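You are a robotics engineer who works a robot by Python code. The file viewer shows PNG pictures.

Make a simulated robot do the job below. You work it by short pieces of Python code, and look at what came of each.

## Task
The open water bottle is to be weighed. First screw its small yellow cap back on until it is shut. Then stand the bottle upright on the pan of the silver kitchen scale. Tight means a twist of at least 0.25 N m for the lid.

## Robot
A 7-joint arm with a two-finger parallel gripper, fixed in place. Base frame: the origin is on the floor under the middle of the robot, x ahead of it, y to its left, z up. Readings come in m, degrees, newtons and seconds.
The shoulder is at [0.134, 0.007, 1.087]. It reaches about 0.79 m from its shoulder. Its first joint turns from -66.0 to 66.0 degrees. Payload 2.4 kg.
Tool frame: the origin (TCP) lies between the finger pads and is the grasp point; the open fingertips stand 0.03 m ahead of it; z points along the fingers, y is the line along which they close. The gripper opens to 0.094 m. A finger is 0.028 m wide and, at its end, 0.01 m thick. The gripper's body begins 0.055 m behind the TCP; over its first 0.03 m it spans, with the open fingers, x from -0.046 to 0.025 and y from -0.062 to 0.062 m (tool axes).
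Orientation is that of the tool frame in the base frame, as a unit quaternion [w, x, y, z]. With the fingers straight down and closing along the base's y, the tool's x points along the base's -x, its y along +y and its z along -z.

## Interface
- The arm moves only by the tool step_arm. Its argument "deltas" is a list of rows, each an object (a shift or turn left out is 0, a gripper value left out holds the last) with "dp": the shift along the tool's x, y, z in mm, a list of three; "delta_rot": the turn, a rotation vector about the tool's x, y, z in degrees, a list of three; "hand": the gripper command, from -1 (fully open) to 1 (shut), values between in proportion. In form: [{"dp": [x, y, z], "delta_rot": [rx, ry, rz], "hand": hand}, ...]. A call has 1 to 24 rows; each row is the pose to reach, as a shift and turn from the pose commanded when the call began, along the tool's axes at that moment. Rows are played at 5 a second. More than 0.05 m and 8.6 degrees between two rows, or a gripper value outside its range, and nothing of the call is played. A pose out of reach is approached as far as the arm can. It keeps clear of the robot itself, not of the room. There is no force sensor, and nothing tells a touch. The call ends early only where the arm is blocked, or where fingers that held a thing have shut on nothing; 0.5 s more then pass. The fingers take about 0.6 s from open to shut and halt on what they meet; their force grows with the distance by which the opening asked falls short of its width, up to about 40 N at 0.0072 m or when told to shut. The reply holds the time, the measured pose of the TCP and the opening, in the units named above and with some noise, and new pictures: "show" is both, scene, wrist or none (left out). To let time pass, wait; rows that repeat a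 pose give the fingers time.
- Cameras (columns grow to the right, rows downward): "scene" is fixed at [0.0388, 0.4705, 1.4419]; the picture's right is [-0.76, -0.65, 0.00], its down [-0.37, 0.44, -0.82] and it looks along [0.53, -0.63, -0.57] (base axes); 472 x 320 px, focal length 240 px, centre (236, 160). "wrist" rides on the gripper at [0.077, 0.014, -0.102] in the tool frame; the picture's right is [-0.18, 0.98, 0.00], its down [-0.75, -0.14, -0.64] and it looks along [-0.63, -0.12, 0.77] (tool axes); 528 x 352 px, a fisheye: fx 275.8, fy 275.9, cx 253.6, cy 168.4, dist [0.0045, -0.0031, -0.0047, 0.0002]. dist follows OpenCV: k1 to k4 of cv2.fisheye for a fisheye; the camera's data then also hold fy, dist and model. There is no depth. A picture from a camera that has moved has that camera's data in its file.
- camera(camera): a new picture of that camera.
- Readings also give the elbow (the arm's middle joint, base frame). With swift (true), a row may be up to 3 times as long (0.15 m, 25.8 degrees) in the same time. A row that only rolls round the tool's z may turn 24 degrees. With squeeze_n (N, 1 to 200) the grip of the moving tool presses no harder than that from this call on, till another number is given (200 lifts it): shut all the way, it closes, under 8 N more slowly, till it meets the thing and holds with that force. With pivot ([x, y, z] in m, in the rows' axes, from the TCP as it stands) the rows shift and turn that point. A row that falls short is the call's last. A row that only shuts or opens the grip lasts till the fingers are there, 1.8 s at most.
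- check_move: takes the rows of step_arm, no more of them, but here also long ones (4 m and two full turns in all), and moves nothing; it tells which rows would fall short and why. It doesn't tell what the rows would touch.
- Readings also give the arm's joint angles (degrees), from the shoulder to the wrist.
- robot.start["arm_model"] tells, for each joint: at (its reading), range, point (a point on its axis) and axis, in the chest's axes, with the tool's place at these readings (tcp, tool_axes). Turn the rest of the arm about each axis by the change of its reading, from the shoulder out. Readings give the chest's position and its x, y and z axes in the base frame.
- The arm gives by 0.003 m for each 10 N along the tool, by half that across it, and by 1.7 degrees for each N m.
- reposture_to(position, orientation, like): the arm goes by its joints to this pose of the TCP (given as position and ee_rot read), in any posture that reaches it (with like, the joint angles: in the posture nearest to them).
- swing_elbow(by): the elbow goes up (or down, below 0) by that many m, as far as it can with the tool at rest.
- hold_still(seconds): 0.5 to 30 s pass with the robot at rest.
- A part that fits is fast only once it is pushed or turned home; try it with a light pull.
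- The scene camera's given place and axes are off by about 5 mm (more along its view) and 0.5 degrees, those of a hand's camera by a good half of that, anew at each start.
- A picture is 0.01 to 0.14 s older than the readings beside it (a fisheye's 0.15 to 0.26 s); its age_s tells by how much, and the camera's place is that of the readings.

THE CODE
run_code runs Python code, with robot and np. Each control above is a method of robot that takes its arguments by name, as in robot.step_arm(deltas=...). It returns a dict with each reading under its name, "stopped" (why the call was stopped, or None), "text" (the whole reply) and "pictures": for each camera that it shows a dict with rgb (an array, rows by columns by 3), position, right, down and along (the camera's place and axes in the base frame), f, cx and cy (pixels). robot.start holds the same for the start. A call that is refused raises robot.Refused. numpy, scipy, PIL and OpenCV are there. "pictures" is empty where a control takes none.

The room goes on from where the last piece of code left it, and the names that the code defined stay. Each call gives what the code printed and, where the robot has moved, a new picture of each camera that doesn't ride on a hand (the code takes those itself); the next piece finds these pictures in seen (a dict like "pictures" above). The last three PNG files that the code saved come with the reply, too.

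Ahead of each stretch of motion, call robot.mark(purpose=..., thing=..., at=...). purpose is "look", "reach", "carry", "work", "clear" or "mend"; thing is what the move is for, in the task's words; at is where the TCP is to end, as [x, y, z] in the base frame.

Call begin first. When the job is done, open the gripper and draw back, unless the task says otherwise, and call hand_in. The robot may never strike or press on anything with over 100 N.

Request:
begin()

```text
The code runs in /workdir/runs/start0.
time_s: 0.0
position: [0.2466, 0.2439, 1.1791]
ee_rot: [0.001, 0.0, 1.0, -0.001]
opening: 0.0941
joint angles: [-3.0, -61.5, -6.2, 109.3, 0.0, 76.8, 64.5]
elbow: [0.1343, 0.0013, 1.4111]
chest position: [0.0011, -0.0001, 1.1205]
chest axes: [[1.0, 0.0, 0.0], [0.0, 1.0, 0.0], [0.0, 0.0, 1.0]]
at 0 s; pictures: scene
```

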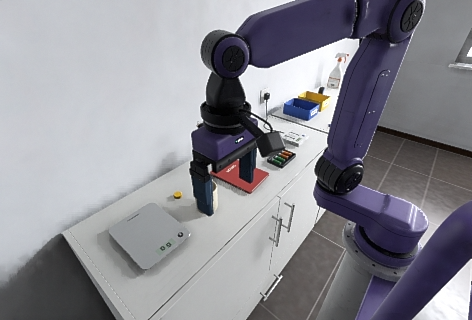

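```python
from PIL import Image
import json
print({k:v for k,v in robot.start.items() if k not in('pictures',)})
def save(p,name,s=3):
    im=Image.fromarray(p['rgb']); im=im.resize((im.width*s,im.height*s),Image.LANCZOS); im.save(name)
r=robot.camera(camera='scene'); S0=r['pictures']['scene']; save(S0,'s0.png')
r=robot.camera(camera='wrist'); W0=r['pictures']['wrist']; save(W0,'w0.png')
print({k:v for k,v in W0.items() if k!='rgb'});print({k:v for k,v in S0.items() if k!='rgb'})
print(r['text'])
```

```text
{'stopped': None, 'text': 'time_s: 0.0\nposition: [0.2466, 0.2439, 1.1791]\nee_rot: [0.001, 0.0, 1.0, -0.001]\nopening: 0.0941\njoint angles: [-3.0, -61.5, -6.2, 109.3, 0.0, 76.8, 64.5]\nelbow: [0.1343, 0.0013, 1.4111]\nchest position: [0.0011, -0.0001, 1.1205]\nchest axes: [[1.0, 0.0, 0.0], [0.0, 1.0, 0.0], [0.0, 0.0, 1.0]]', 'time_s': 0.0, 'position': [0.2466, 0.2439, 1.1791], 'ee_rot': [0.001, 0.0, 1.0, -0.001], 'opening': 0.0941, 'joint angles': [-3.0, -61.5, -6.2, 109.3, 0.0, 76.8, 64.5], 'elbow': [0.1343, 0.0013, 1.4111], 'chest position': [0.0011, -0.0001, 1.1205], 'chest axes': [[1.0, 0.0, 0.0], [0.0, 1.0, 0.0], [0.0, 0.0, 1.0]], 'arm_model': {'at': [-3.0, -61.53, -6.18, 109.34, 0.01, 76.82, 64.52], 'range': [[-64.0, 64.0], [-129.0, 129.0], [-84.0, 118.0], [2.0, 147.0], [-164.0, 164.0], [-115.0, 115.0], [-172.0, 172.0]], 'point': [[0.0, 0.0, -0.113], [0.1338, 0.007, -0.033], [0.1338, 0.007, 0.0], [0.1317, 0.0025, 0.2924], [0.1703, 0.0835, 0.2986], [0.2468, 0.2442, 0.257], [0.2468, 0.2442, 0.194]], 'axis': [[0.0, 0.0, -1.0], [0.0, 0.0, -1.0], [-0.9028, 0.4301, 0.0], [-0.9028, 0.4301, 0.0], [0.4188, 0.8791, -0.2277], [-0.9028, 0.4301, 0.0001], [0.0, 0.0003, -1.0]], 'slides': [False, False, False, False, False, False, False], 'tcp': [0.2468, 0.2443, 0.059], 'tool_axes':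 [[-1.0, 0.0, 0.0], [0.0, 1.0, 0.0003], [0.0, 0.0003, -1.0]]}}
{'position': array([0.1701, 0.2586, 1.2792]), 'right': array([1.855e-01, 9.826e-01, 4.000e-04]), 'down': array([ 0.7529, -0.1424,  0.6426]), 'along': array([ 0.6315, -0.119 , -0.7662]), 'f': 275.8, 'cx': 253.6, 'cy': 168.4, 'fy': 275.9, 'dist': array([ 0.0045, -0.0031, -0.0047,  0.0002]), 'model': 'fisheye', 'age_s': 0.209}
{'position': array([0.0388, 0.4705, 1.4419]), 'right': array([-0.7638, -0.6454,  0.    ]), 'down': array([-0.3694,  0.4371, -0.8201]), 'along': array([ 0.5293, -0.6264, -0.5723]), 'f': 240.1, 'cx': 236.0, 'cy': 160.0, 'age_s': 0.032}
taken
at 0 s; pictures: s0.png, w0.png
```

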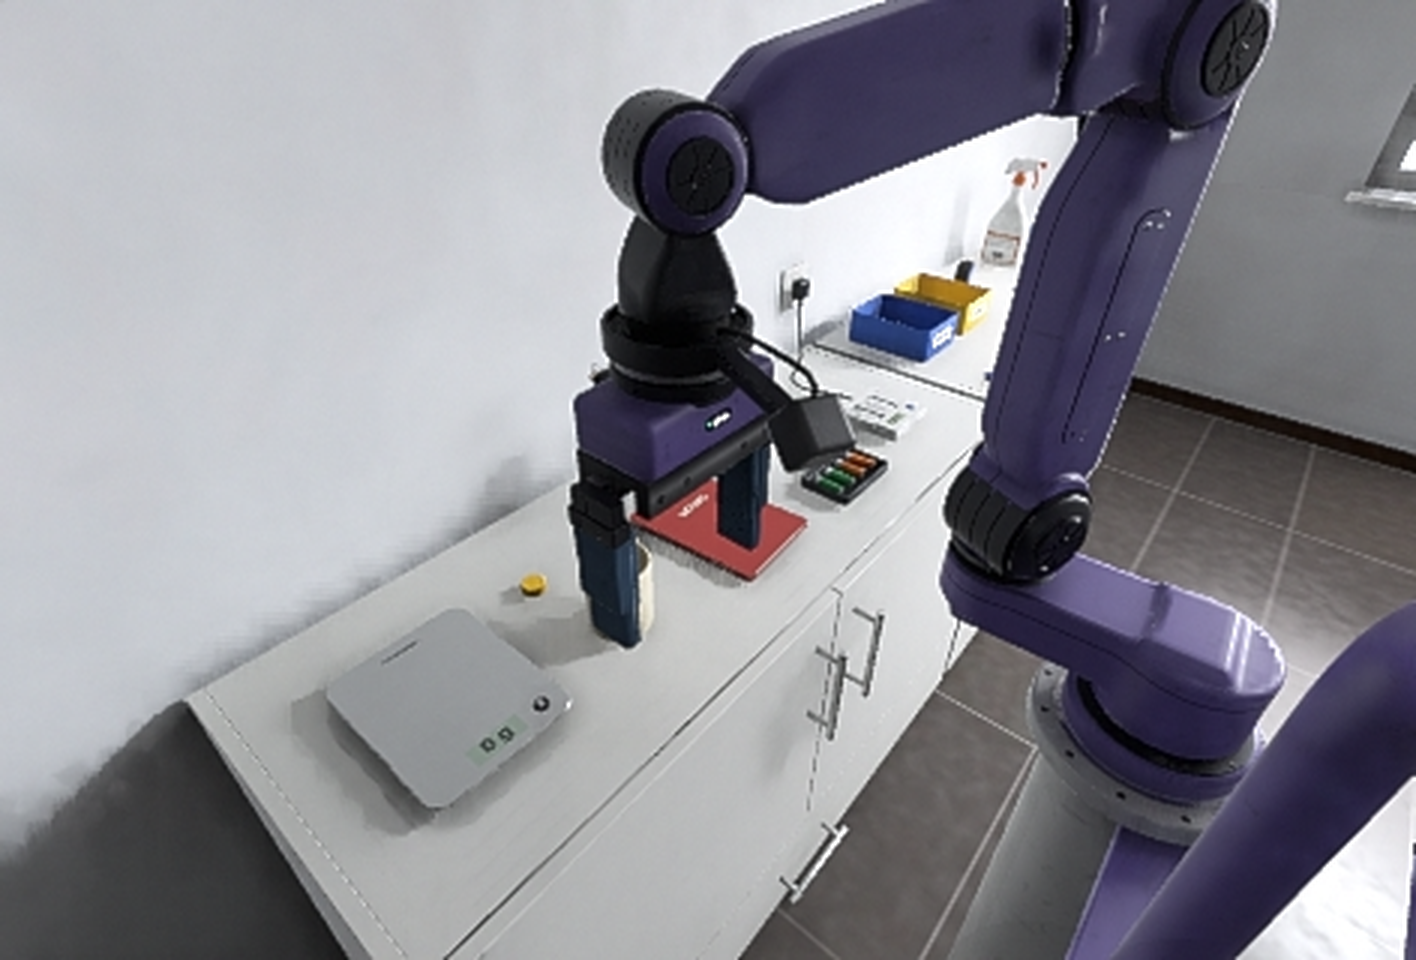

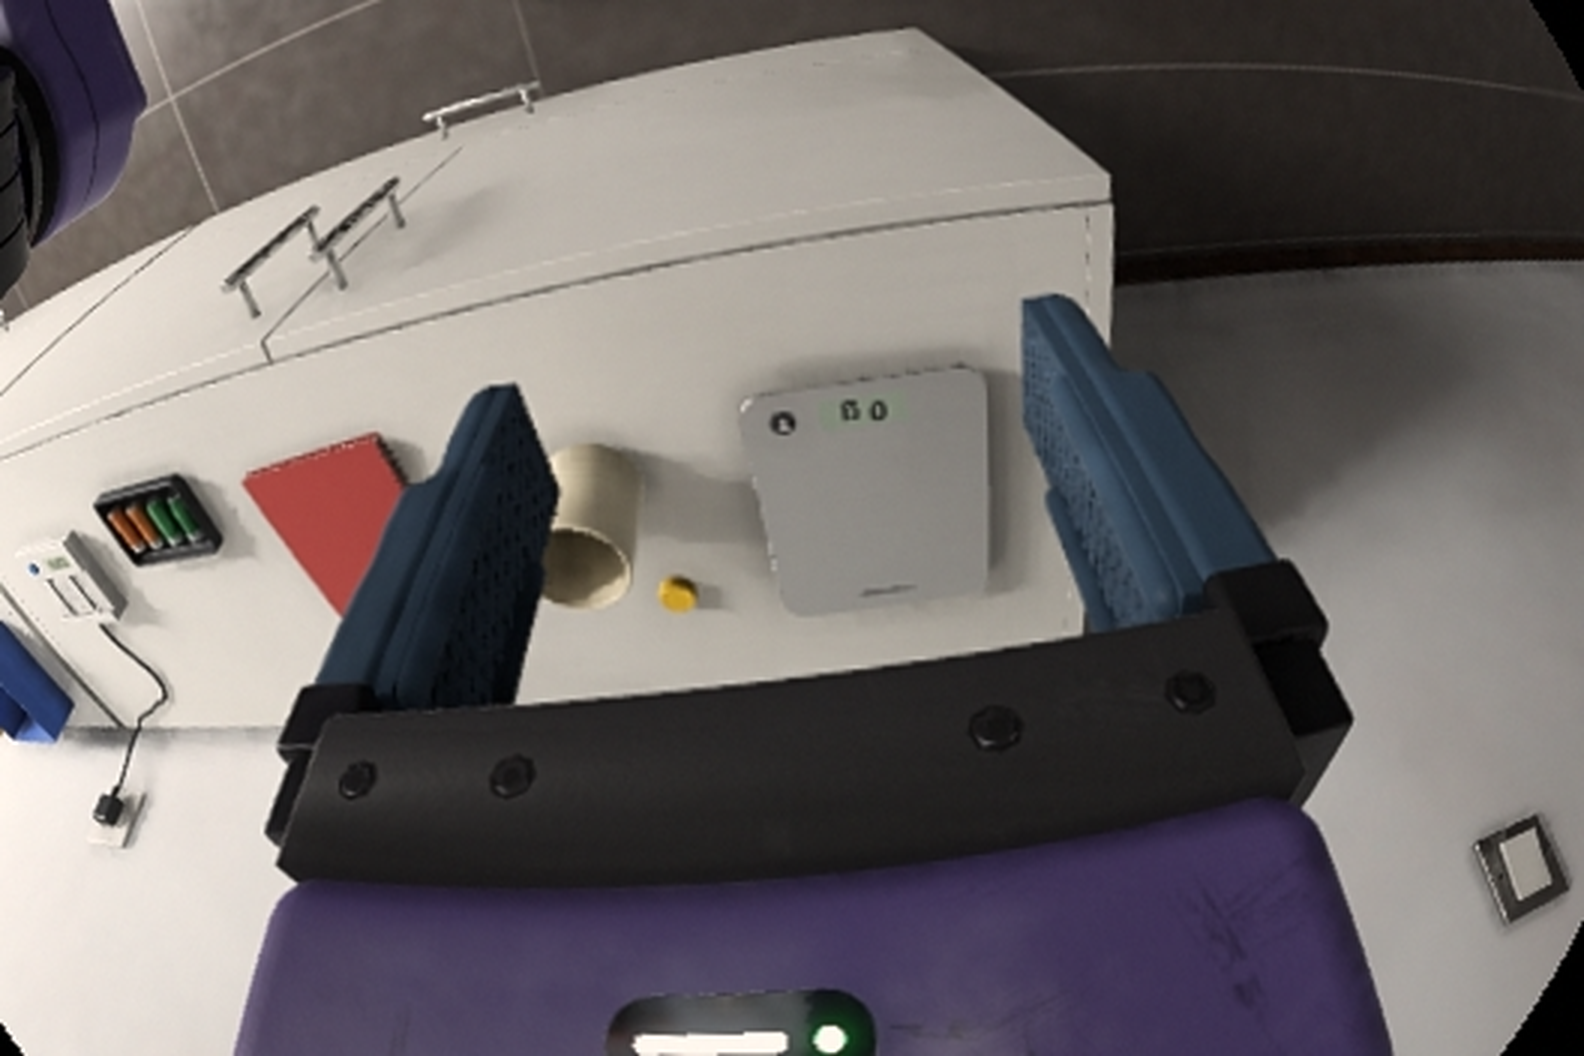

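```python
import cv2
from scipy.spatial.transform import Rotation as Rot
def ray(p,u,v):
    if p.get('model')=='fisheye':
        K=np.array([[p['f'],0,p['cx']],[0,p['fy'],p['cy']],[0,0,1.]])
        x,y=cv2.fisheye.undistortPoints(np.array([[[u,v]]],float),K,np.array(p['dist'],float))[0,0]
    else:
        x,y=(u-p['cx'])/p['f'],(v-p['cy'])/p['f']
    d=x*np.array(p['right'])+y*np.array(p['down'])+np.array(p['along'])
    return np.array(p['position'],float),d/np.linalg.norm(d)
def proj(p,P):
    P=np.atleast_2d(np.array(P,float))-np.array(p['position'])
    c=np.stack([P@p['right'],P@p['down'],P@p['along']],1)
    if p.get('model')=='fisheye':
        rr=np.hypot(c[:,0],c[:,1]); th=np.arctan2(rr,c[:,2]); k=p['dist']
        td=th*(1+k[0]*th**2+k[1]*th**4+k[2]*th**6+k[3]*th**8)
        return np.stack([p['cx']+p['f']*td*c[:,0]/rr,p['cy']+p['fy']*td*c[:,1]/rr],1)
    return np.stack([p['cx']+p['f']*c[:,0]/c[:,2],p['cy']+p['f']*c[:,1]/c[:,2]],1)
def tri(*rs):
    A=np.zeros((3,3));b=np.zeros(3)
    for o,d in rs:
        M=np.eye(3)-np.outer(d,d);A+=M;b+=M@o
    P=np.linalg.solve(A,b)
    return P,[float(np.linalg.norm(np.cross(P-o,d))) for o,d in rs]
def onz(p,u,v,z):
    o,d=ray(p,u,v); return o+d*(z-o[2])/d[2]
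def crop(p,name,box,s=8):
    im=Image.fromarray(p['rgb']).crop(box); im=im.resize((im.width*s,im.height*s),Image.BICUBIC); im.save(name)
f3=lambda a:(a+0.5)/3-0.5
for n,a,b in [('cap',(533,582),(677,596)),('button',(541,704),(783,423)),('0',(488,745),(878,410)),('book corner',(752,575),(378,434)),('book c2',(807,521),(245,478))]:
    print(n,tri(ray(S0,*map(f3,a)),ray(W0,*map(f3,b))))
crop(S0,'c0.png',(150,100,290,230),8)
crop(W0,'c1.png',(140,130,280,240),8)
```

```text
cap (array([0.64302481, 0.09850294, 0.81092676]), [0.003961457791714699, 0.003961457791714386])
button (array([0.48141958, 0.21502223, 0.8214768 ]), [0.0022490089098083695, 0.002249008909808536])
0 (array([0.4842913 , 0.27927204, 0.81893588]), [0.0023574402603427406, 0.0023574402603427193])
book corner (array([ 0.38813896, -0.01876538,  0.89535735]), [0.001000929655703711, 0.0010009296557037005])
book c2 (array([ 0.39675929, -0.13916685,  0.89581255]), [0.00017293216361655088, 0.00017293216361646664])
at 0 s; pictures: c0.png, c1.png
```

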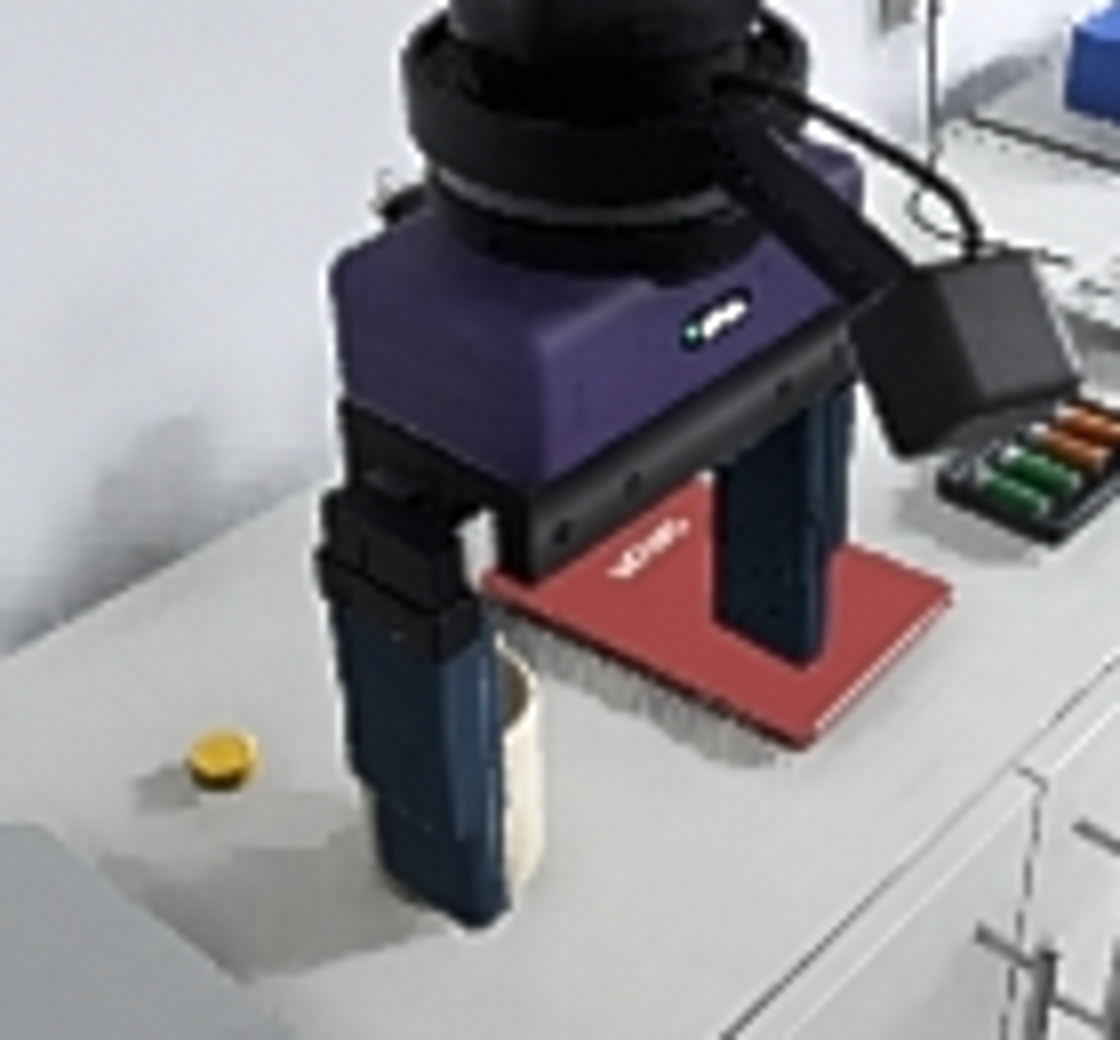

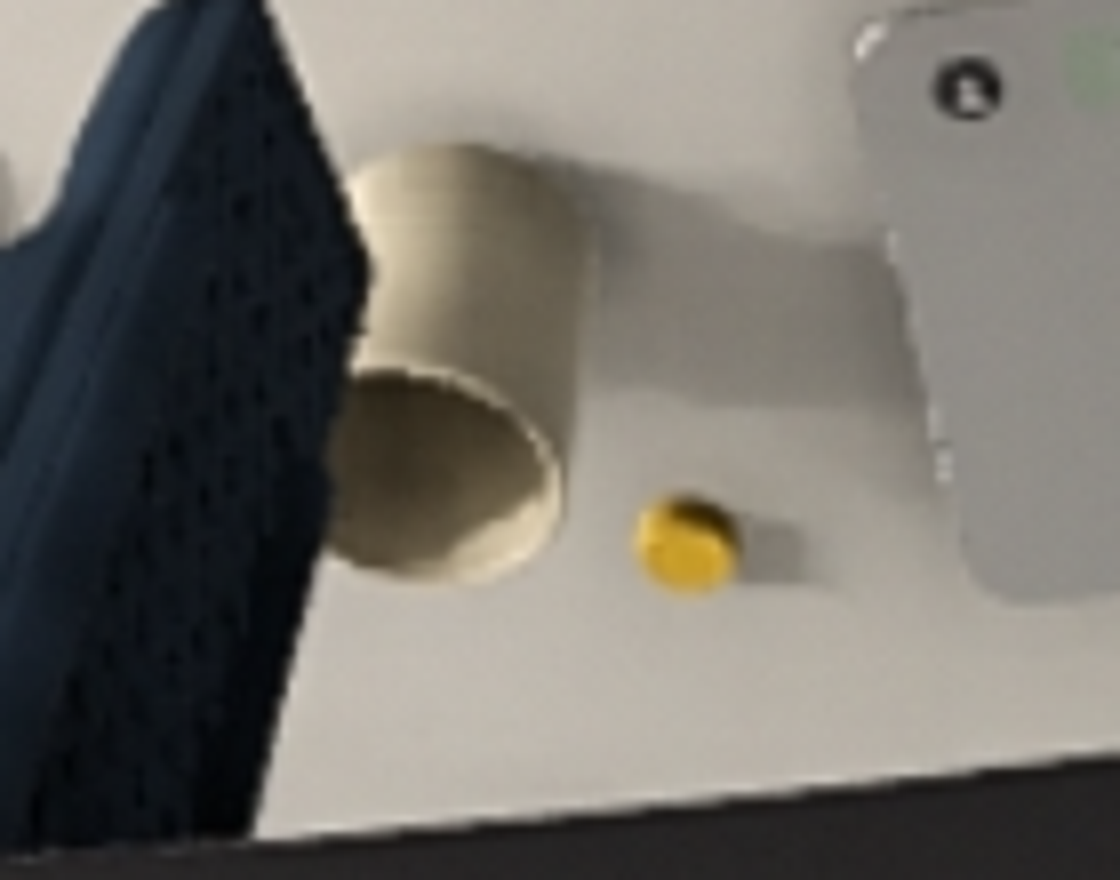

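```python
AM=robot.start['arm_model']; CH=np.array([0,0,1.1205])
def fk(q,full=False):
    R=np.eye(3);t=np.zeros(3);pts=[]
    for i in range(7):
        a=np.array(AM['axis'][i],float);a/=np.linalg.norm(a);p=np.array(AM['point'][i])
        pts.append(R@p+t+CH)
        Ri=Rot.from_rotvec(a*np.radians(q[i]-AM['at'][i])).as_matrix()
        t=R@(p-Ri@p)+t;R=R@Ri
    P=R@np.array(AM['tcp'])+t+CH; Rt=R@np.array(AM['tool_axes']).T
    return (P,Rt,np.array(pts)) if full else (P,Rt)
print(fk(AM['at'],True))
for z in (0.9,0.95,1.0,1.05): print(z,onz(S0,199,124,z), proj(W0,onz(S0,199,124,z))*3)
for z in (0.78,0.8,0.82,0.85):
    print('z',z)
    print(' cap',onz(S0,177.7,194.5,z+.012).round(3),onz(W0,225.5,198.5,z+.012).round(3))
    print(' book',onz(S0,250.3,191.5,z+.012).round(3),onz(W0,125.7,144.3,z+.012).round(3))
    print(' cab corner back',onz(S0,62,232.5,z).round(3),' front seam',onz(S0,f3(836),f3(590),z).round(3),onz(W0,f3(270),f3(362),z).round(3))
```

```text
(array([0.2468, 0.2443, 1.1795]), array([[-1.e+00,  0.e+00,  0.e+00],
       [ 0.e+00,  1.e+00,  3.e-04],
       [ 0.e+00,  3.e-04, -1.e+00]]), array([[0.    , 0.    , 1.0075],
       [0.1338, 0.007 , 1.0875],
       [0.1338, 0.007 , 1.1205],
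       [0.1317, 0.0025, 1.4129],
       [0.1703, 0.0835, 1.4191],
       [0.2468, 0.2442, 1.3775],
       [0.2468, 0.2442, 1.3145]]))
0.9 [ 0.88588358 -0.2440315   0.9       ] [[429.26693475 841.95277218]]
0.95 [ 0.80772492 -0.17810315  0.95      ] [[436.92672814 849.77232699]]
1.0 [ 0.72956626 -0.11217479  1.        ] [[447.02768084 859.97260451]]
1.05 [ 0.65140759 -0.04624644  1.05      ] [[460.9473389  873.82549641]]
z 0.78
 cap [0.662 0.087 0.792] [0.657 0.094 0.792]
 book [ 0.455 -0.11   0.792] [ 0.445 -0.094  0.792]
 cab corner back [0.823 0.449 0.78 ]  front seam [ 0.361 -0.17   0.78 ] [ 0.367 -0.166  0.78 ]
z 0.8
 cap [0.643 0.099 0.812] [0.637 0.1   0.812]
 book [ 0.442 -0.092  0.812] [ 0.434 -0.079  0.812]
 cab corner back [0.799 0.45  0.8  ]  front seam [ 0.351 -0.151  0.8  ] [ 0.36  -0.149  0.8  ]
z 0.82
 cap [0.624 0.111 0.832] [0.617 0.107 0.832]
 book [ 0.429 -0.074  0.832] [ 0.423 -0.065  0.832]
 cab corner back [0.775 0.45  0.82 ]  front seam [ 0.341 -0.131  0.82 ] [ 0.352 -0.132  0.82 ]
z 0.85
 cap [0.595 0.129 0.862] [0.587 0.117 0.862]
 book [ 0.41  -0.048  0.862] [ 0.406 -0.043  0.862]
 cab corner back [0.74  0.451 0.85 ]  front seam [ 0.327 -0.102  0.85 ] [ 0.34  -0.107  0.85 ]
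at 0 s; pictures: none, as the robot has not moved
```

```python
from scipy.spatial.transform import Slerp
RD=np.array([[-1.,0,0],[0,1,0],[0,0,-1]])
cmdP=np.array([0.2468,0.2443,1.1795]); cmdR=RD.copy()
def Rz(a): return Rot.from_euler('z',a,degrees=True).as_matrix()
def q2R(q): return Rot.from_quat([q[1],q[2],q[3],q[0]]).as_matrix()
def rows_for(poses,hands=None):
    rows=[]
    for i,(P,R) in enumerate(poses):
        row={'dp':[float(x) for x in cmdR.T@(np.array(P)-cmdP)*1000],'delta_rot':[float(x) for x in Rot.from_matrix(cmdR.T@R).as_rotvec(degrees=True)]}
        if hands is not None and hands[i] is not None: row['hand']=float(hands[i])
        rows.append(row)
    return rows
def line(P1,R1,n,P0=None,R0=None,ease=True):
    P0=cmdP if P0 is None else np.array(P0);R0=cmdR if R0 is None else R0
    sl=Slerp([0,1],Rot.from_matrix([R0,R1]));out=[]
    for i in range(1,n+1):
        s=i/n
        if ease: s=0.5*s+0.5*(3*s*s-2*s**3)
        out.append((P0+(np.array(P1)-P0)*s,sl(min(s,1)).as_matrix()))
    return out
LOG=[]
def report(r):
    P=np.array(r['position']);R=q2R(r['ee_rot'])
    print('t',r['time_s'],'stopped',r['stopped'],'pos',P,'err mm',((P-cmdP)*1000).round(1),'rot err(base)',Rot.from_matrix(R@cmdR.T).as_rotvec(degrees=True).round(2),'open',r['opening'],'q',r['joint angles'])
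def play(poses,hands=None,show='both',**kw):
    global cmdP,cmdR,last
    r=robot.step_arm(deltas=rows_for(poses,hands),show=show,**kw)
    cmdP=np.array(poses[-1][0],float);cmdR=poses[-1][1].copy();last=r;LOG.append(r)
    report(r)
    if r['stopped']: print(r['text'])
    return r
def hand_for(w): return 1-2*w/0.094
tgt=[0.56,0.125,1.06]
ps=line(tgt,RD,10)
print(robot.check_move(deltas=rows_for(ps))['text'])
robot.mark(purpose='reach',thing='small yellow cap',at=[0.64,0.10,0.835])
r=play(ps)
S1=r['pictures']['scene'];W1=r['pictures']['wrist'];save(S1,'s1.png');save(W1,'w1.png')
```

```text
every row is in reach
t 2.5 stopped None pos [0.56   0.1248 1.0594] err mm [ 0.  -0.2 -0.6] rot err(base) [-0.11  0.    0.  ] open 0.0941 q [11.8, -31.4, 37.3, 75.4, 0.1, 67.5, 19.5]
at 2 s; pictures: scene, s1.png, w1.png
```

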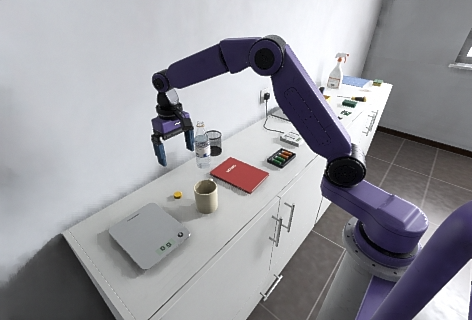

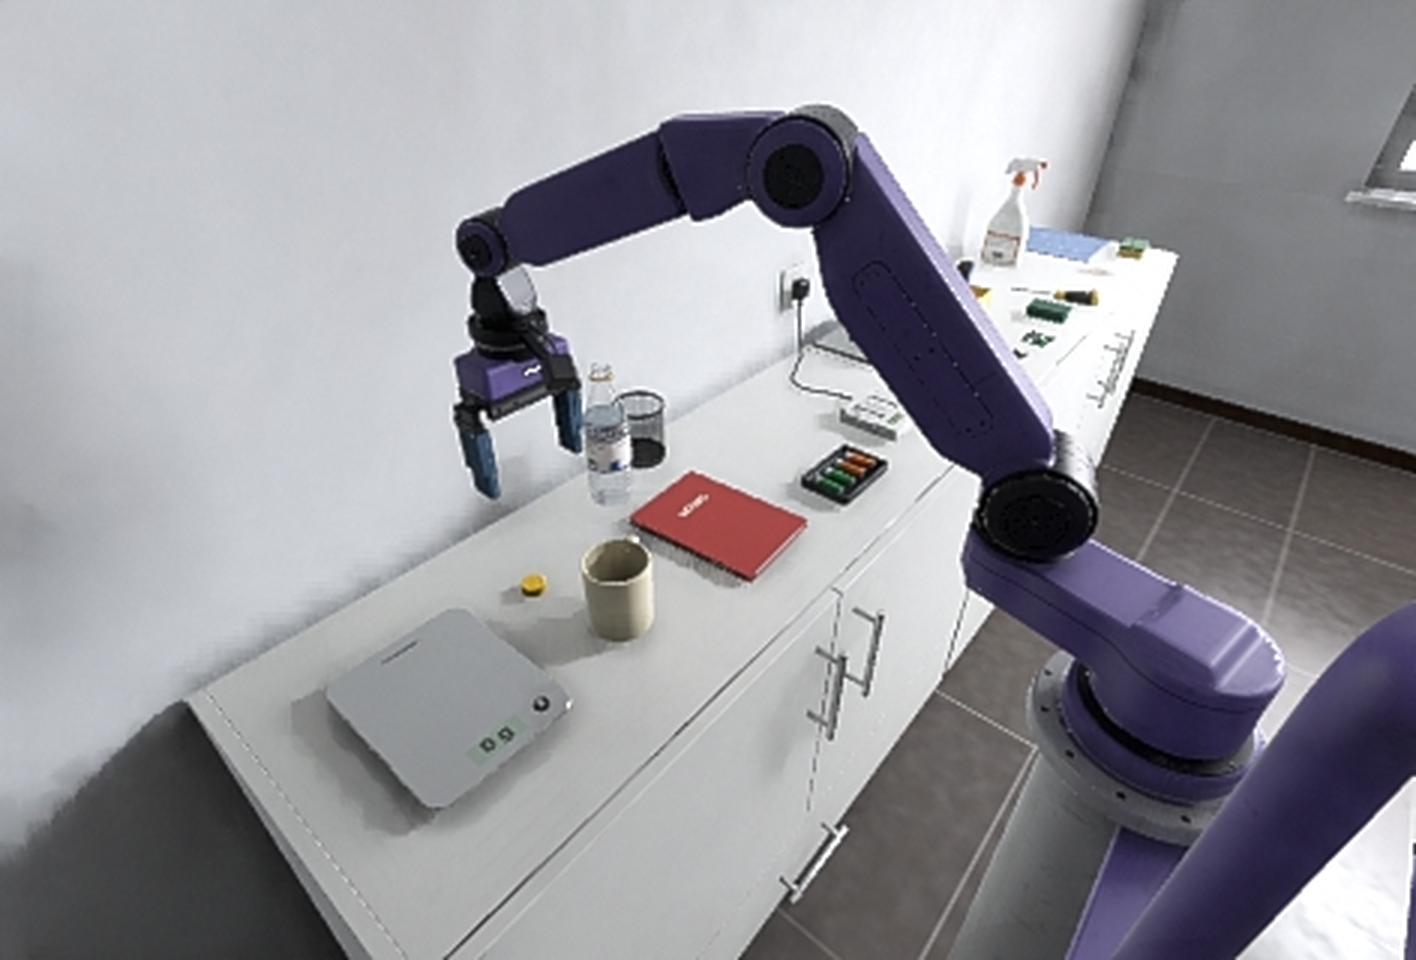

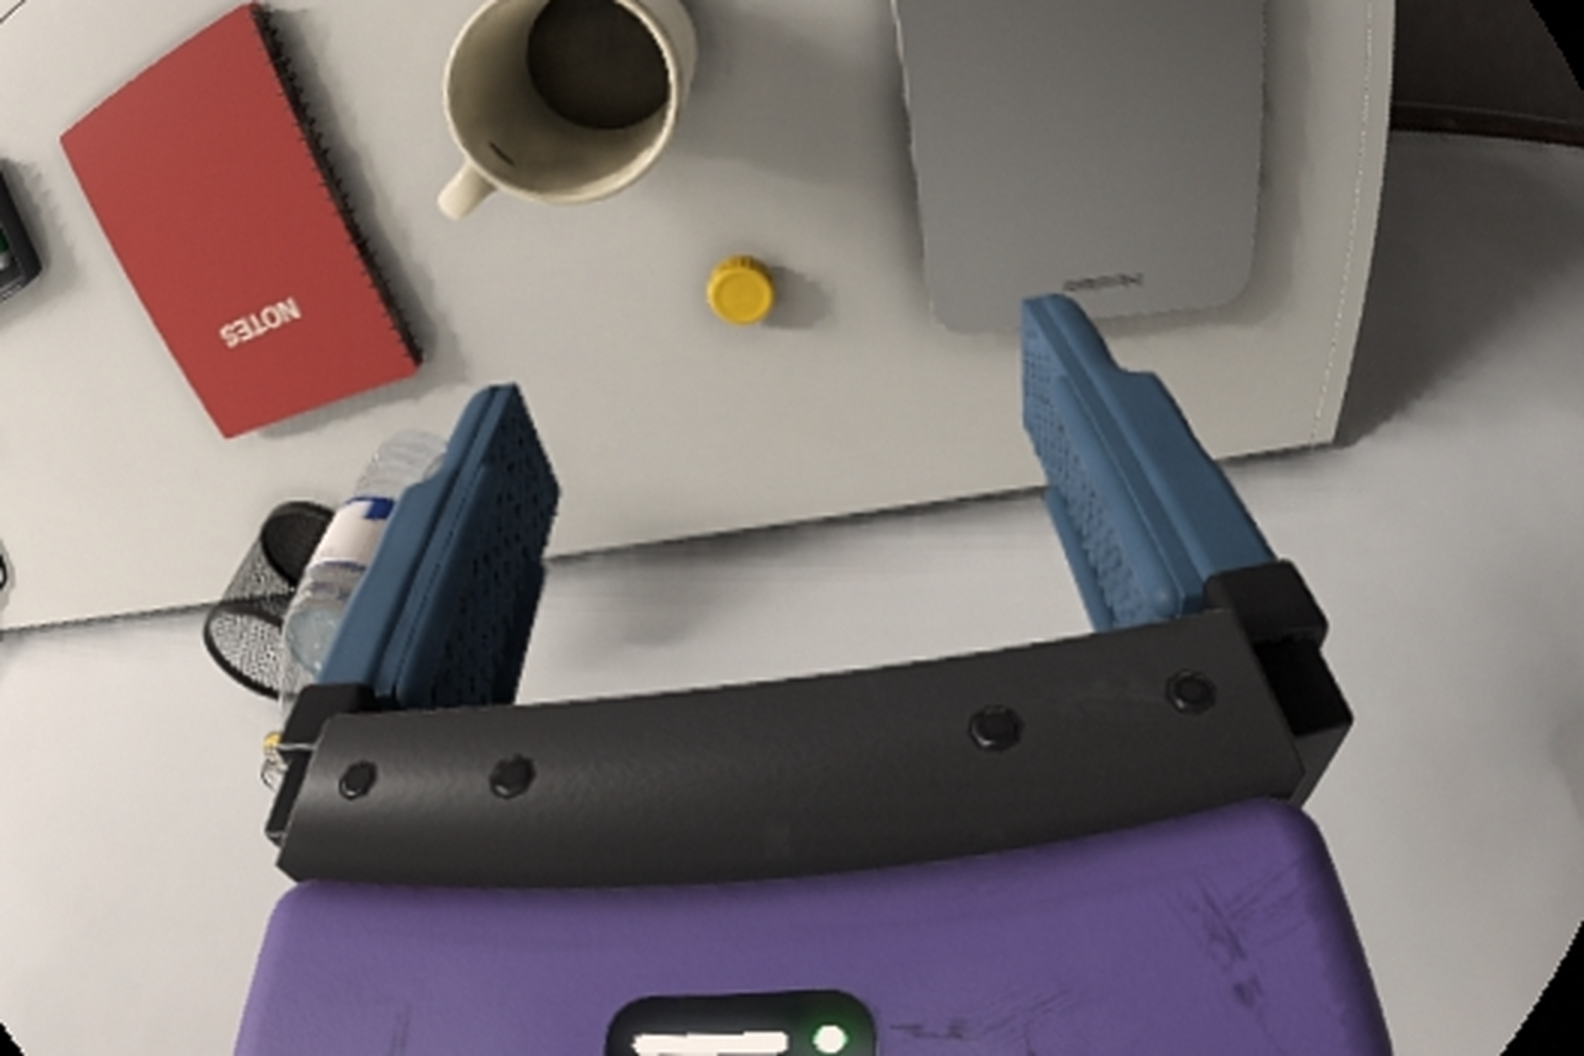

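```python
def shot(cam,n=6):
    ps=[robot.camera(camera=cam)['pictures'][cam] for _ in range(n)]
    p=dict(ps[-1]);p['rgb']=np.mean([x['rgb'] for x in ps],0).round().astype(np.uint8)
    for k in('position','right','down','along'): p[k]=np.mean([x[k] for x in ps],0)
    return p
S1=shot('scene');W1=shot('wrist')
crop(S1,'c0.png',(165,112,235,222),10)
crop(W1,'c1.png',(225,75,275,120),16)
crop(W1,'c2.png',(60,130,170,280),7)
print(robot.camera(camera='scene').keys())
```

```text
dict_keys(['stopped', 'text', 'taken', 'pictures'])
at 2 s; pictures: c0.png, c1.png, c2.png
```

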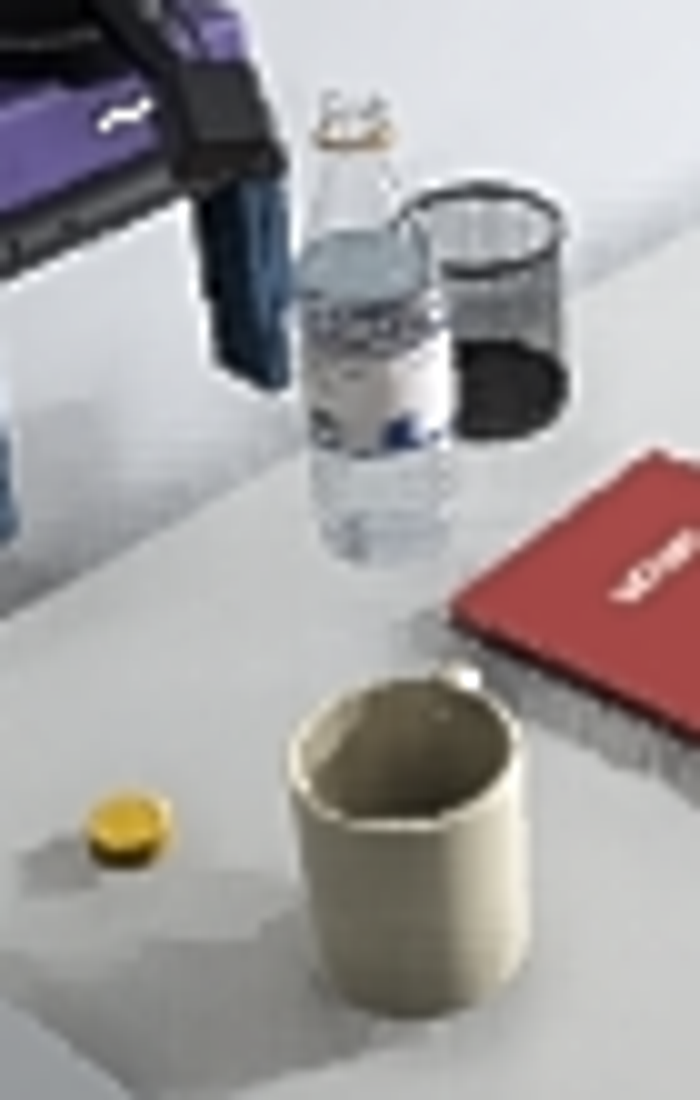

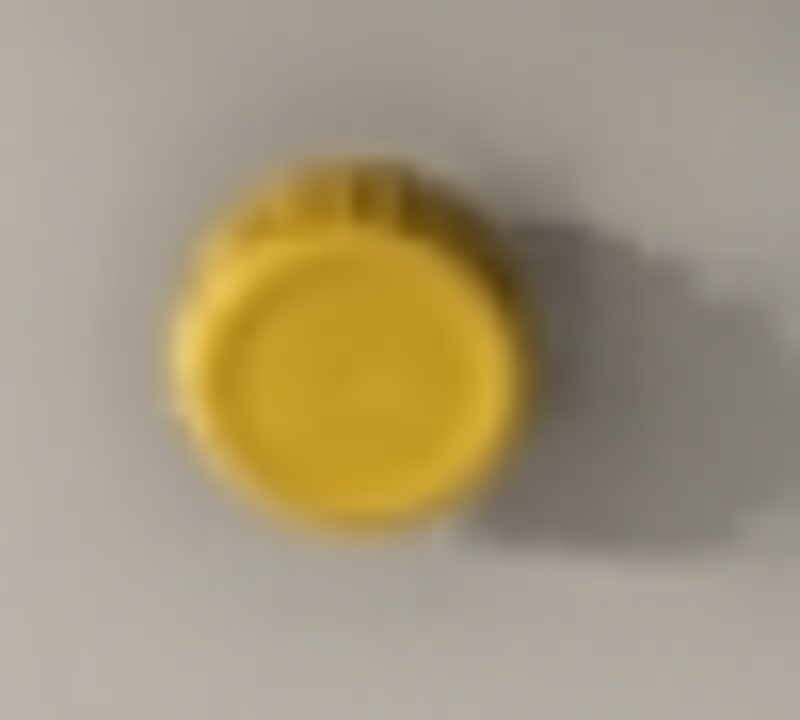

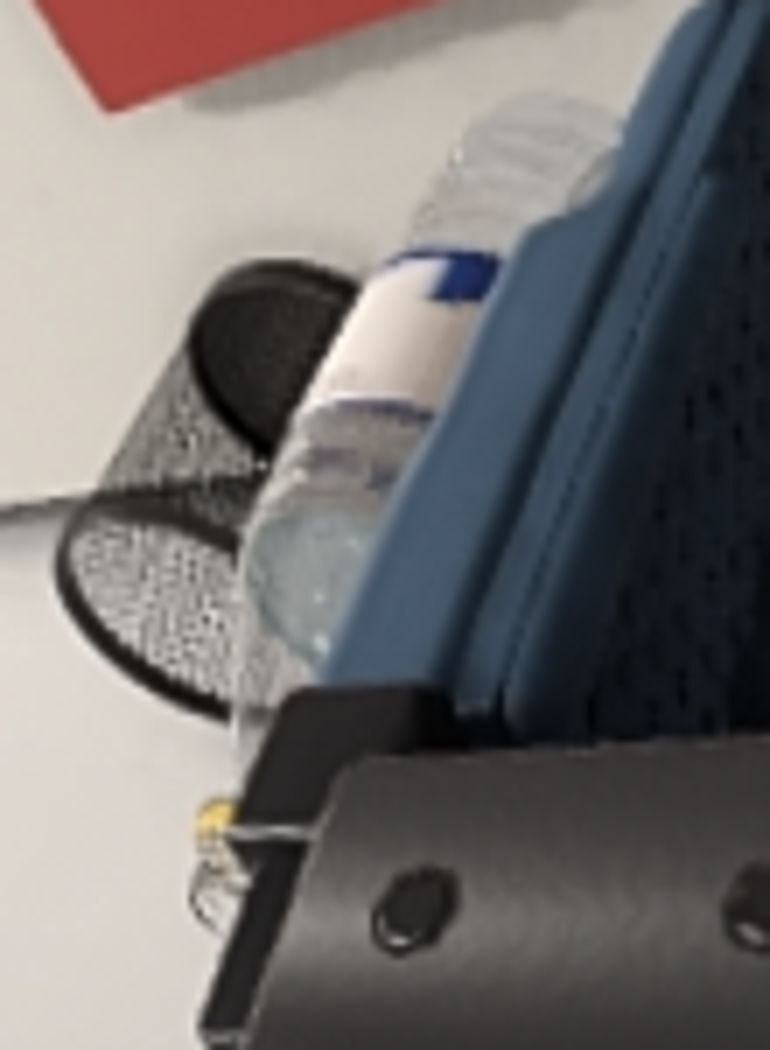

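```python
print('cap',tri(ray(W1,246.7,98.4),ray(W0,225.1,198.6)),tri(ray(W1,246.7,98.4),ray(S1,177.3,193.5)))
for n,a,b,c in [('book1',(752,575),(378,434),(252,3)),('book2',(807,521),(245,478),(61,138)),('book3',(692,471),None,(227,438)),('book4',(630,518),None,(418,368)),('cabcorner',(187,699),None,(1335,442)),('logo',(399,653),(888,590),(1103,282))]:
    print(n,tri(ray(S1,*map(f3,a)),ray(W1,*map(f3,c))), tri(ray(W0,*map(f3,b)),ray(W1,*map(f3,c))) if b else '')
print('bottle base',onz(S1,203,163,0.80),onz(W1,f3(412),f3(462),0.80))
for z in (0.98,1.0,1.02): print('neck ring',onz(S1,199.9,124.3,z))
print('mug rim',onz(S1,205.3,186.5,0.895),onz(W1,f3(562),f3(92),0.895))
print('pen cup',onz(S1,214.5,150.3,0.80),onz(W1,f3(305),f3(543),0.80))
print('wall',onz(W1,f3(800),f3(524),0.80))
```

```text
cap (array([0.6460804 , 0.0979295 , 0.80381071]), [0.0015172247193832994, 0.0015172247193832938]) (array([0.63925726, 0.10159703, 0.82089498]), [0.0005011301603381447, 0.0005011301603379873])
book1 (array([ 0.44213826, -0.08673358,  0.81219734]), [0.004887959711856507, 0.00488795971185657]) (array([ 0.44222157, -0.08979692,  0.79801612]), [0.0003250793872369885, 0.0003250793872370134])
book2 (array([ 0.45317655, -0.23460278,  0.80867301]), [0.0013454304278264731, 0.0013454304278263847]) (array([ 0.45281722, -0.23787635,  0.80213057]), [0.0011715477087779888, 0.0011715477087778316])
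book3 (array([ 0.6607972 , -0.22216653,  0.80890713]), [0.002640458472411182, 0.0026404584724112677]) 
book4 (array([ 0.64219297, -0.06791439,  0.81828122]), [0.0024793160293083427, 0.002479316029308397]) 
cabcorner (array([0.79319567, 0.44951501, 0.80195397]), [0.001954420755942561, 0.0019544207559425444]) 
logo (array([0.65978767, 0.27164208, 0.81909705]), [0.0025865138630903495, 0.0025865138630903326]) (array([0.65886302, 0.27085492, 0.81532623]), [0.0004849353023406947, 0.00048493530234060826])
bottle base [ 0.73261665 -0.11595975  0.8       ] [ 0.70875202 -0.10711375  0.8       ]
neck ring [ 0.7557771  -0.13908147  0.98      ]
neck ring [ 0.72473241 -0.11268695  1.        ]
neck ring [ 0.69368772 -0.08629243  1.02      ]
mug rim [0.52247634 0.06154395 0.895     ] [0.52046551 0.06827254 0.895     ]
pen cup [ 0.76814602 -0.22747155  0.8       ] [ 0.75410399 -0.21693329  0.8       ]
wall [0.79528772 0.10397661 0.8       ]
at 2 s; pictures: none, as the robot has not moved
```

```python
def Rt(yaw,tilt): # fingers leaned outward by tilt
    return Rz(yaw)@Rot.from_euler('y',-tilt,degrees=True).as_matrix()@RD
print(Rt(0,25)[:,2])
for P,R in [([0.72,-0.11,1.04],RD),([0.70,-0.10,1.04],RD),([0.66,-0.02,1.06],RD),([0.712,-0.109,1.025],Rt(-9,25)),([0.712,-0.109,1.06],Rt(-9,25))]:
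    print(P,robot.check_move(deltas=rows_for([(P,R)]))['text'])
```

```text
[ 0.42261826  0.         -0.90630779]
[0.72, -0.11, 1.04] would fall short: row 1 (row 1: the arm can't take that pose from this posture; short by 0.067 m and 0.0 degrees; no clear posture reaches the last pose from here; it does with the tool turned by [0.0, -30.0, 0.0] degrees about the base axes)
[0.7, -0.1, 1.04] would fall short: row 1 (row 1: the arm can't take that pose from this posture; short by 0.034 m and 0.0 degrees; no clear posture reaches the last pose from here; it does with the tool turned by [0.0, -15.0, 0.0] degrees about the base axes)
[0.66, -0.02, 1.06] every row is in reach
[0.712, -0.109, 1.025] every row is in reach
[0.712, -0.109, 1.06] every row is in reach
at 2 s; pictures: scene
```

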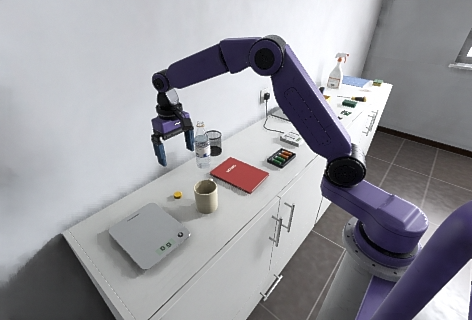

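```python
ps=line([0.648,-0.099,1.062],Rt(-9,28),8)
print(robot.check_move(deltas=rows_for(ps))['text'])
robot.mark(purpose='reach',thing='open water bottle',at=[0.712,-0.109,1.025])
r=play(ps,hands=[hand_for(0.075)]*8,show='none')
S2=shot('scene');W2=shot('wrist');save(S2,'s1.png');save(W2,'w1.png')
```

```text
every row is in reach
t 4.6 stopped None pos [ 0.6481 -0.0997  1.0611] err mm [ 0.1 -0.7 -0.9] rot err(base) [0.12 0.14 0.04] open 0.0749 q [31.1, -29.0, 36.1, 82.2, -5.6, 34.2, 10.7]
at 5 s; pictures: scene, s1.png, w1.png
```

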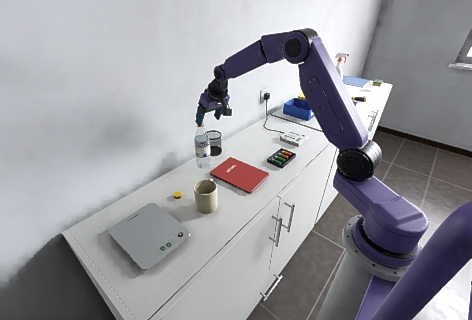

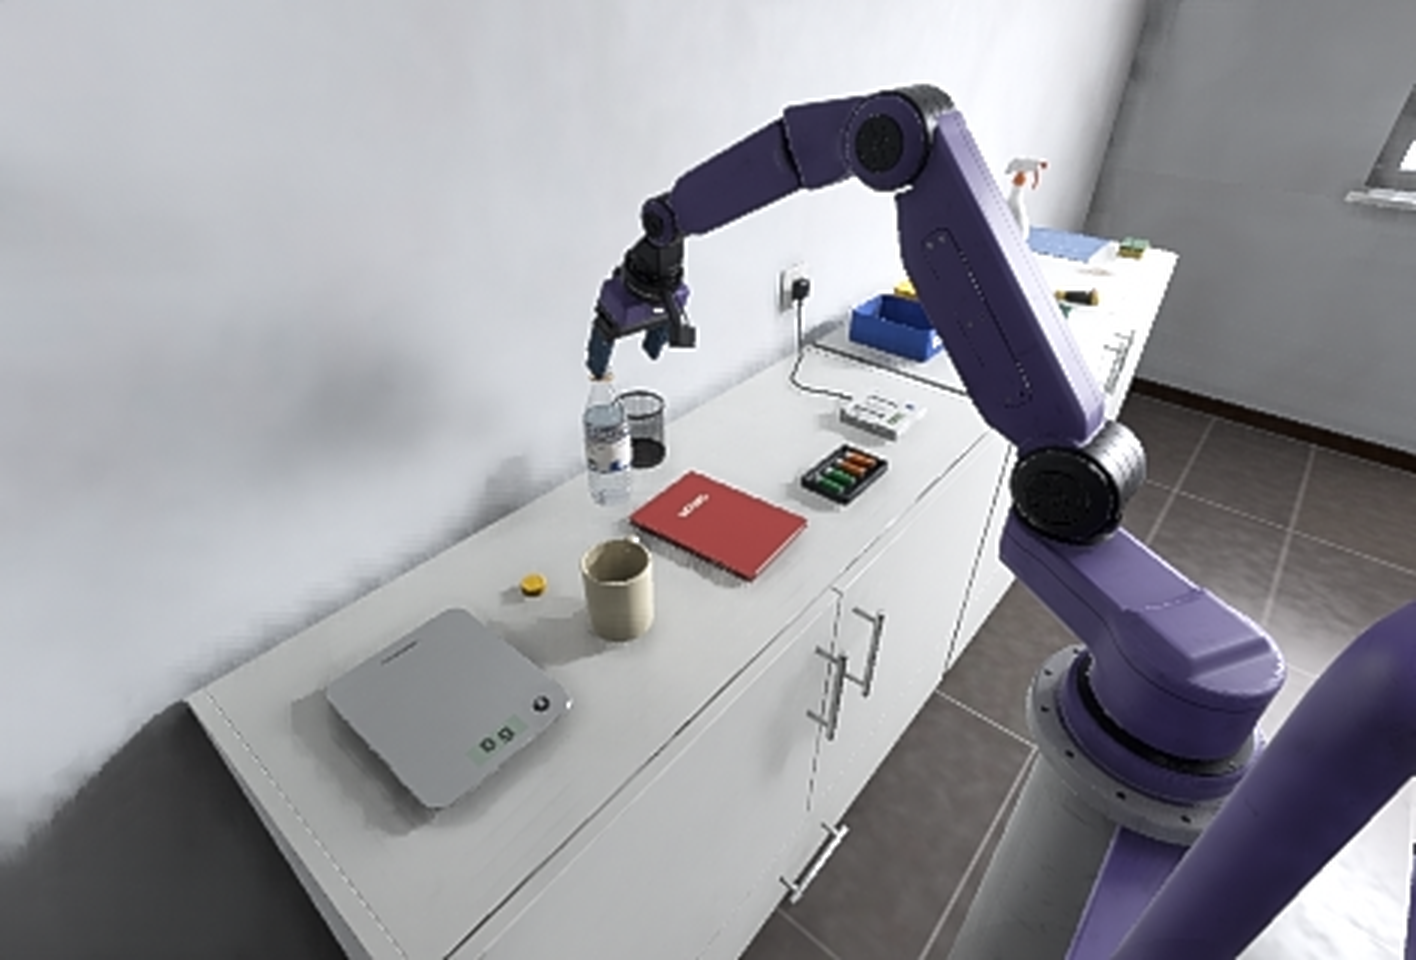

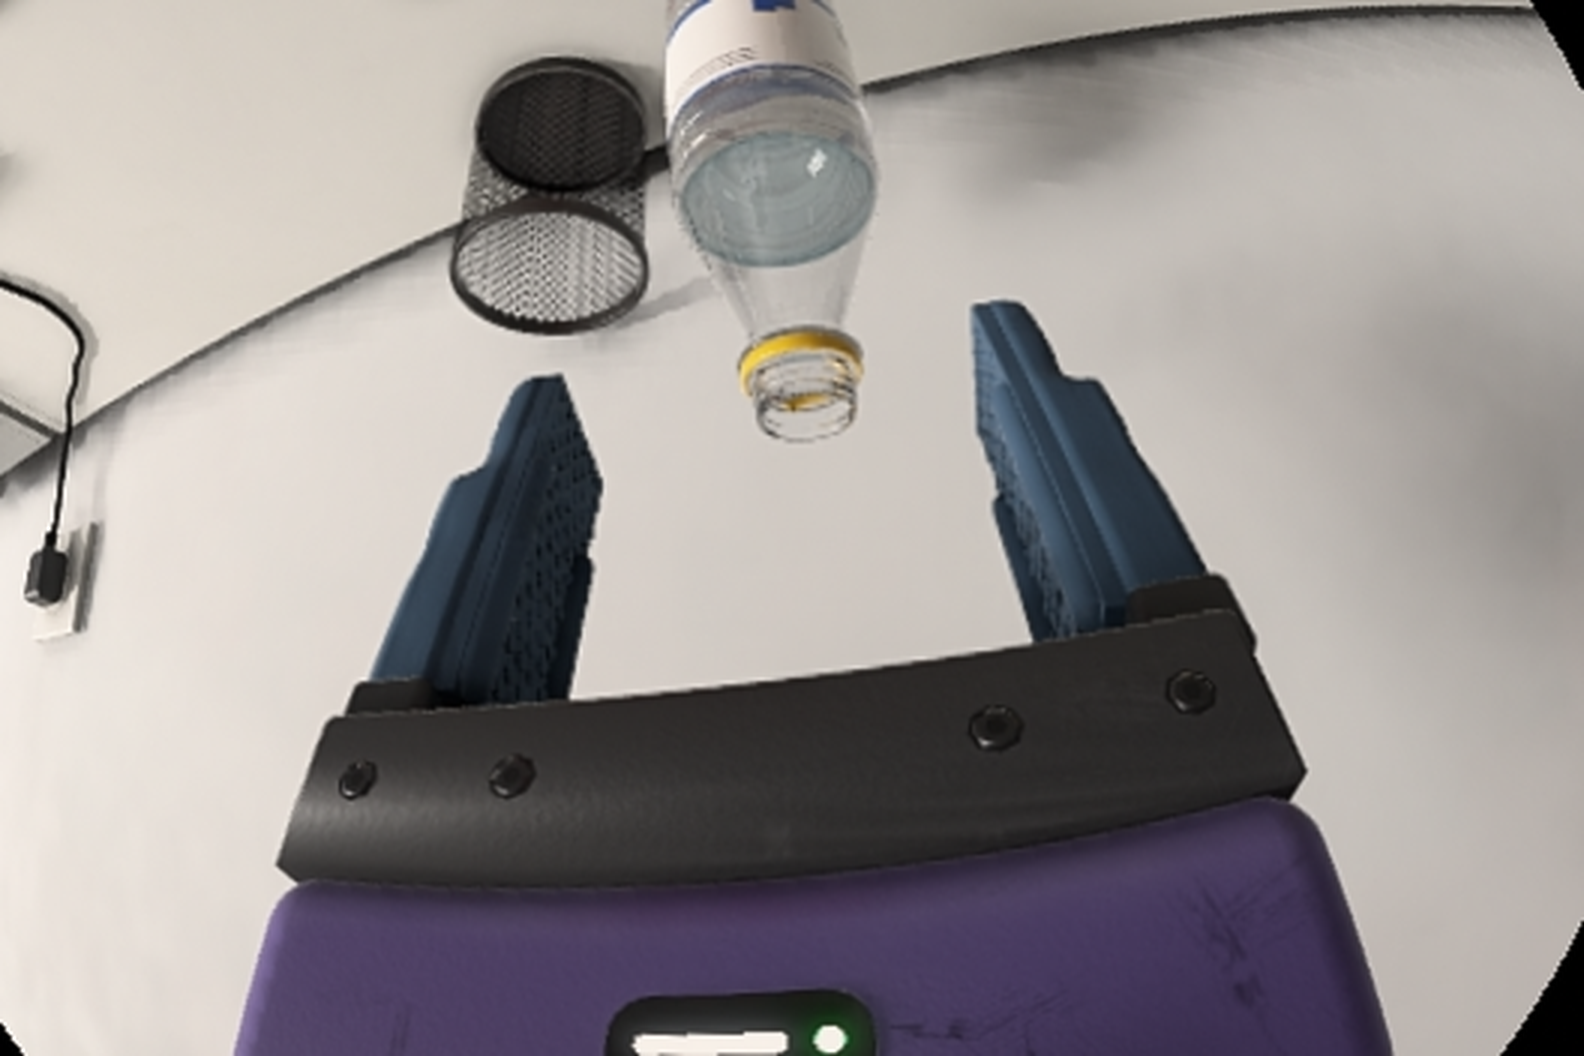

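```python
crop(W2,'c0.png',(235,98,300,158),16)
print('ring',tri(ray(W2,f3(801),f3(371)),ray(S1,199.9,124.5)))
print('water',tri(ray(W2,f3(777),f3(198)),ray(S1,201,138.2)))
print('pen rim',tri(ray(W2,f3(549),f3(266)),ray(S1,212.8,134.4)))
print('pen bottom',tri(ray(W2,f3(562),f3(127)),ray(S1,214.3,150.3)))
print(W2['position'])
crop(W2,'c1.png',(140,90,380,220),6)
crop(S1,'c2.png',(188,115,228,175),18)
```

```text
ring (array([ 0.71551895, -0.10521557,  1.00379521]), [0.0010815852445310195, 0.0010815852445309967])
water (array([ 0.71716618, -0.10563649,  0.94015736]), [0.0006863993792742068, 0.000686399379274017])
pen rim (array([ 0.74974963, -0.20525987,  0.90532711]), [4.586021969817846e-05, 4.586021969840921e-05])
pen bottom (array([ 0.7522098 , -0.20847444,  0.8165965 ]), [0.0018896971373371743, 0.0018896971373373636])
[ 0.5378 -0.0674  1.1142]
at 5 s; pictures: c0.png, c1.png, c2.png
```

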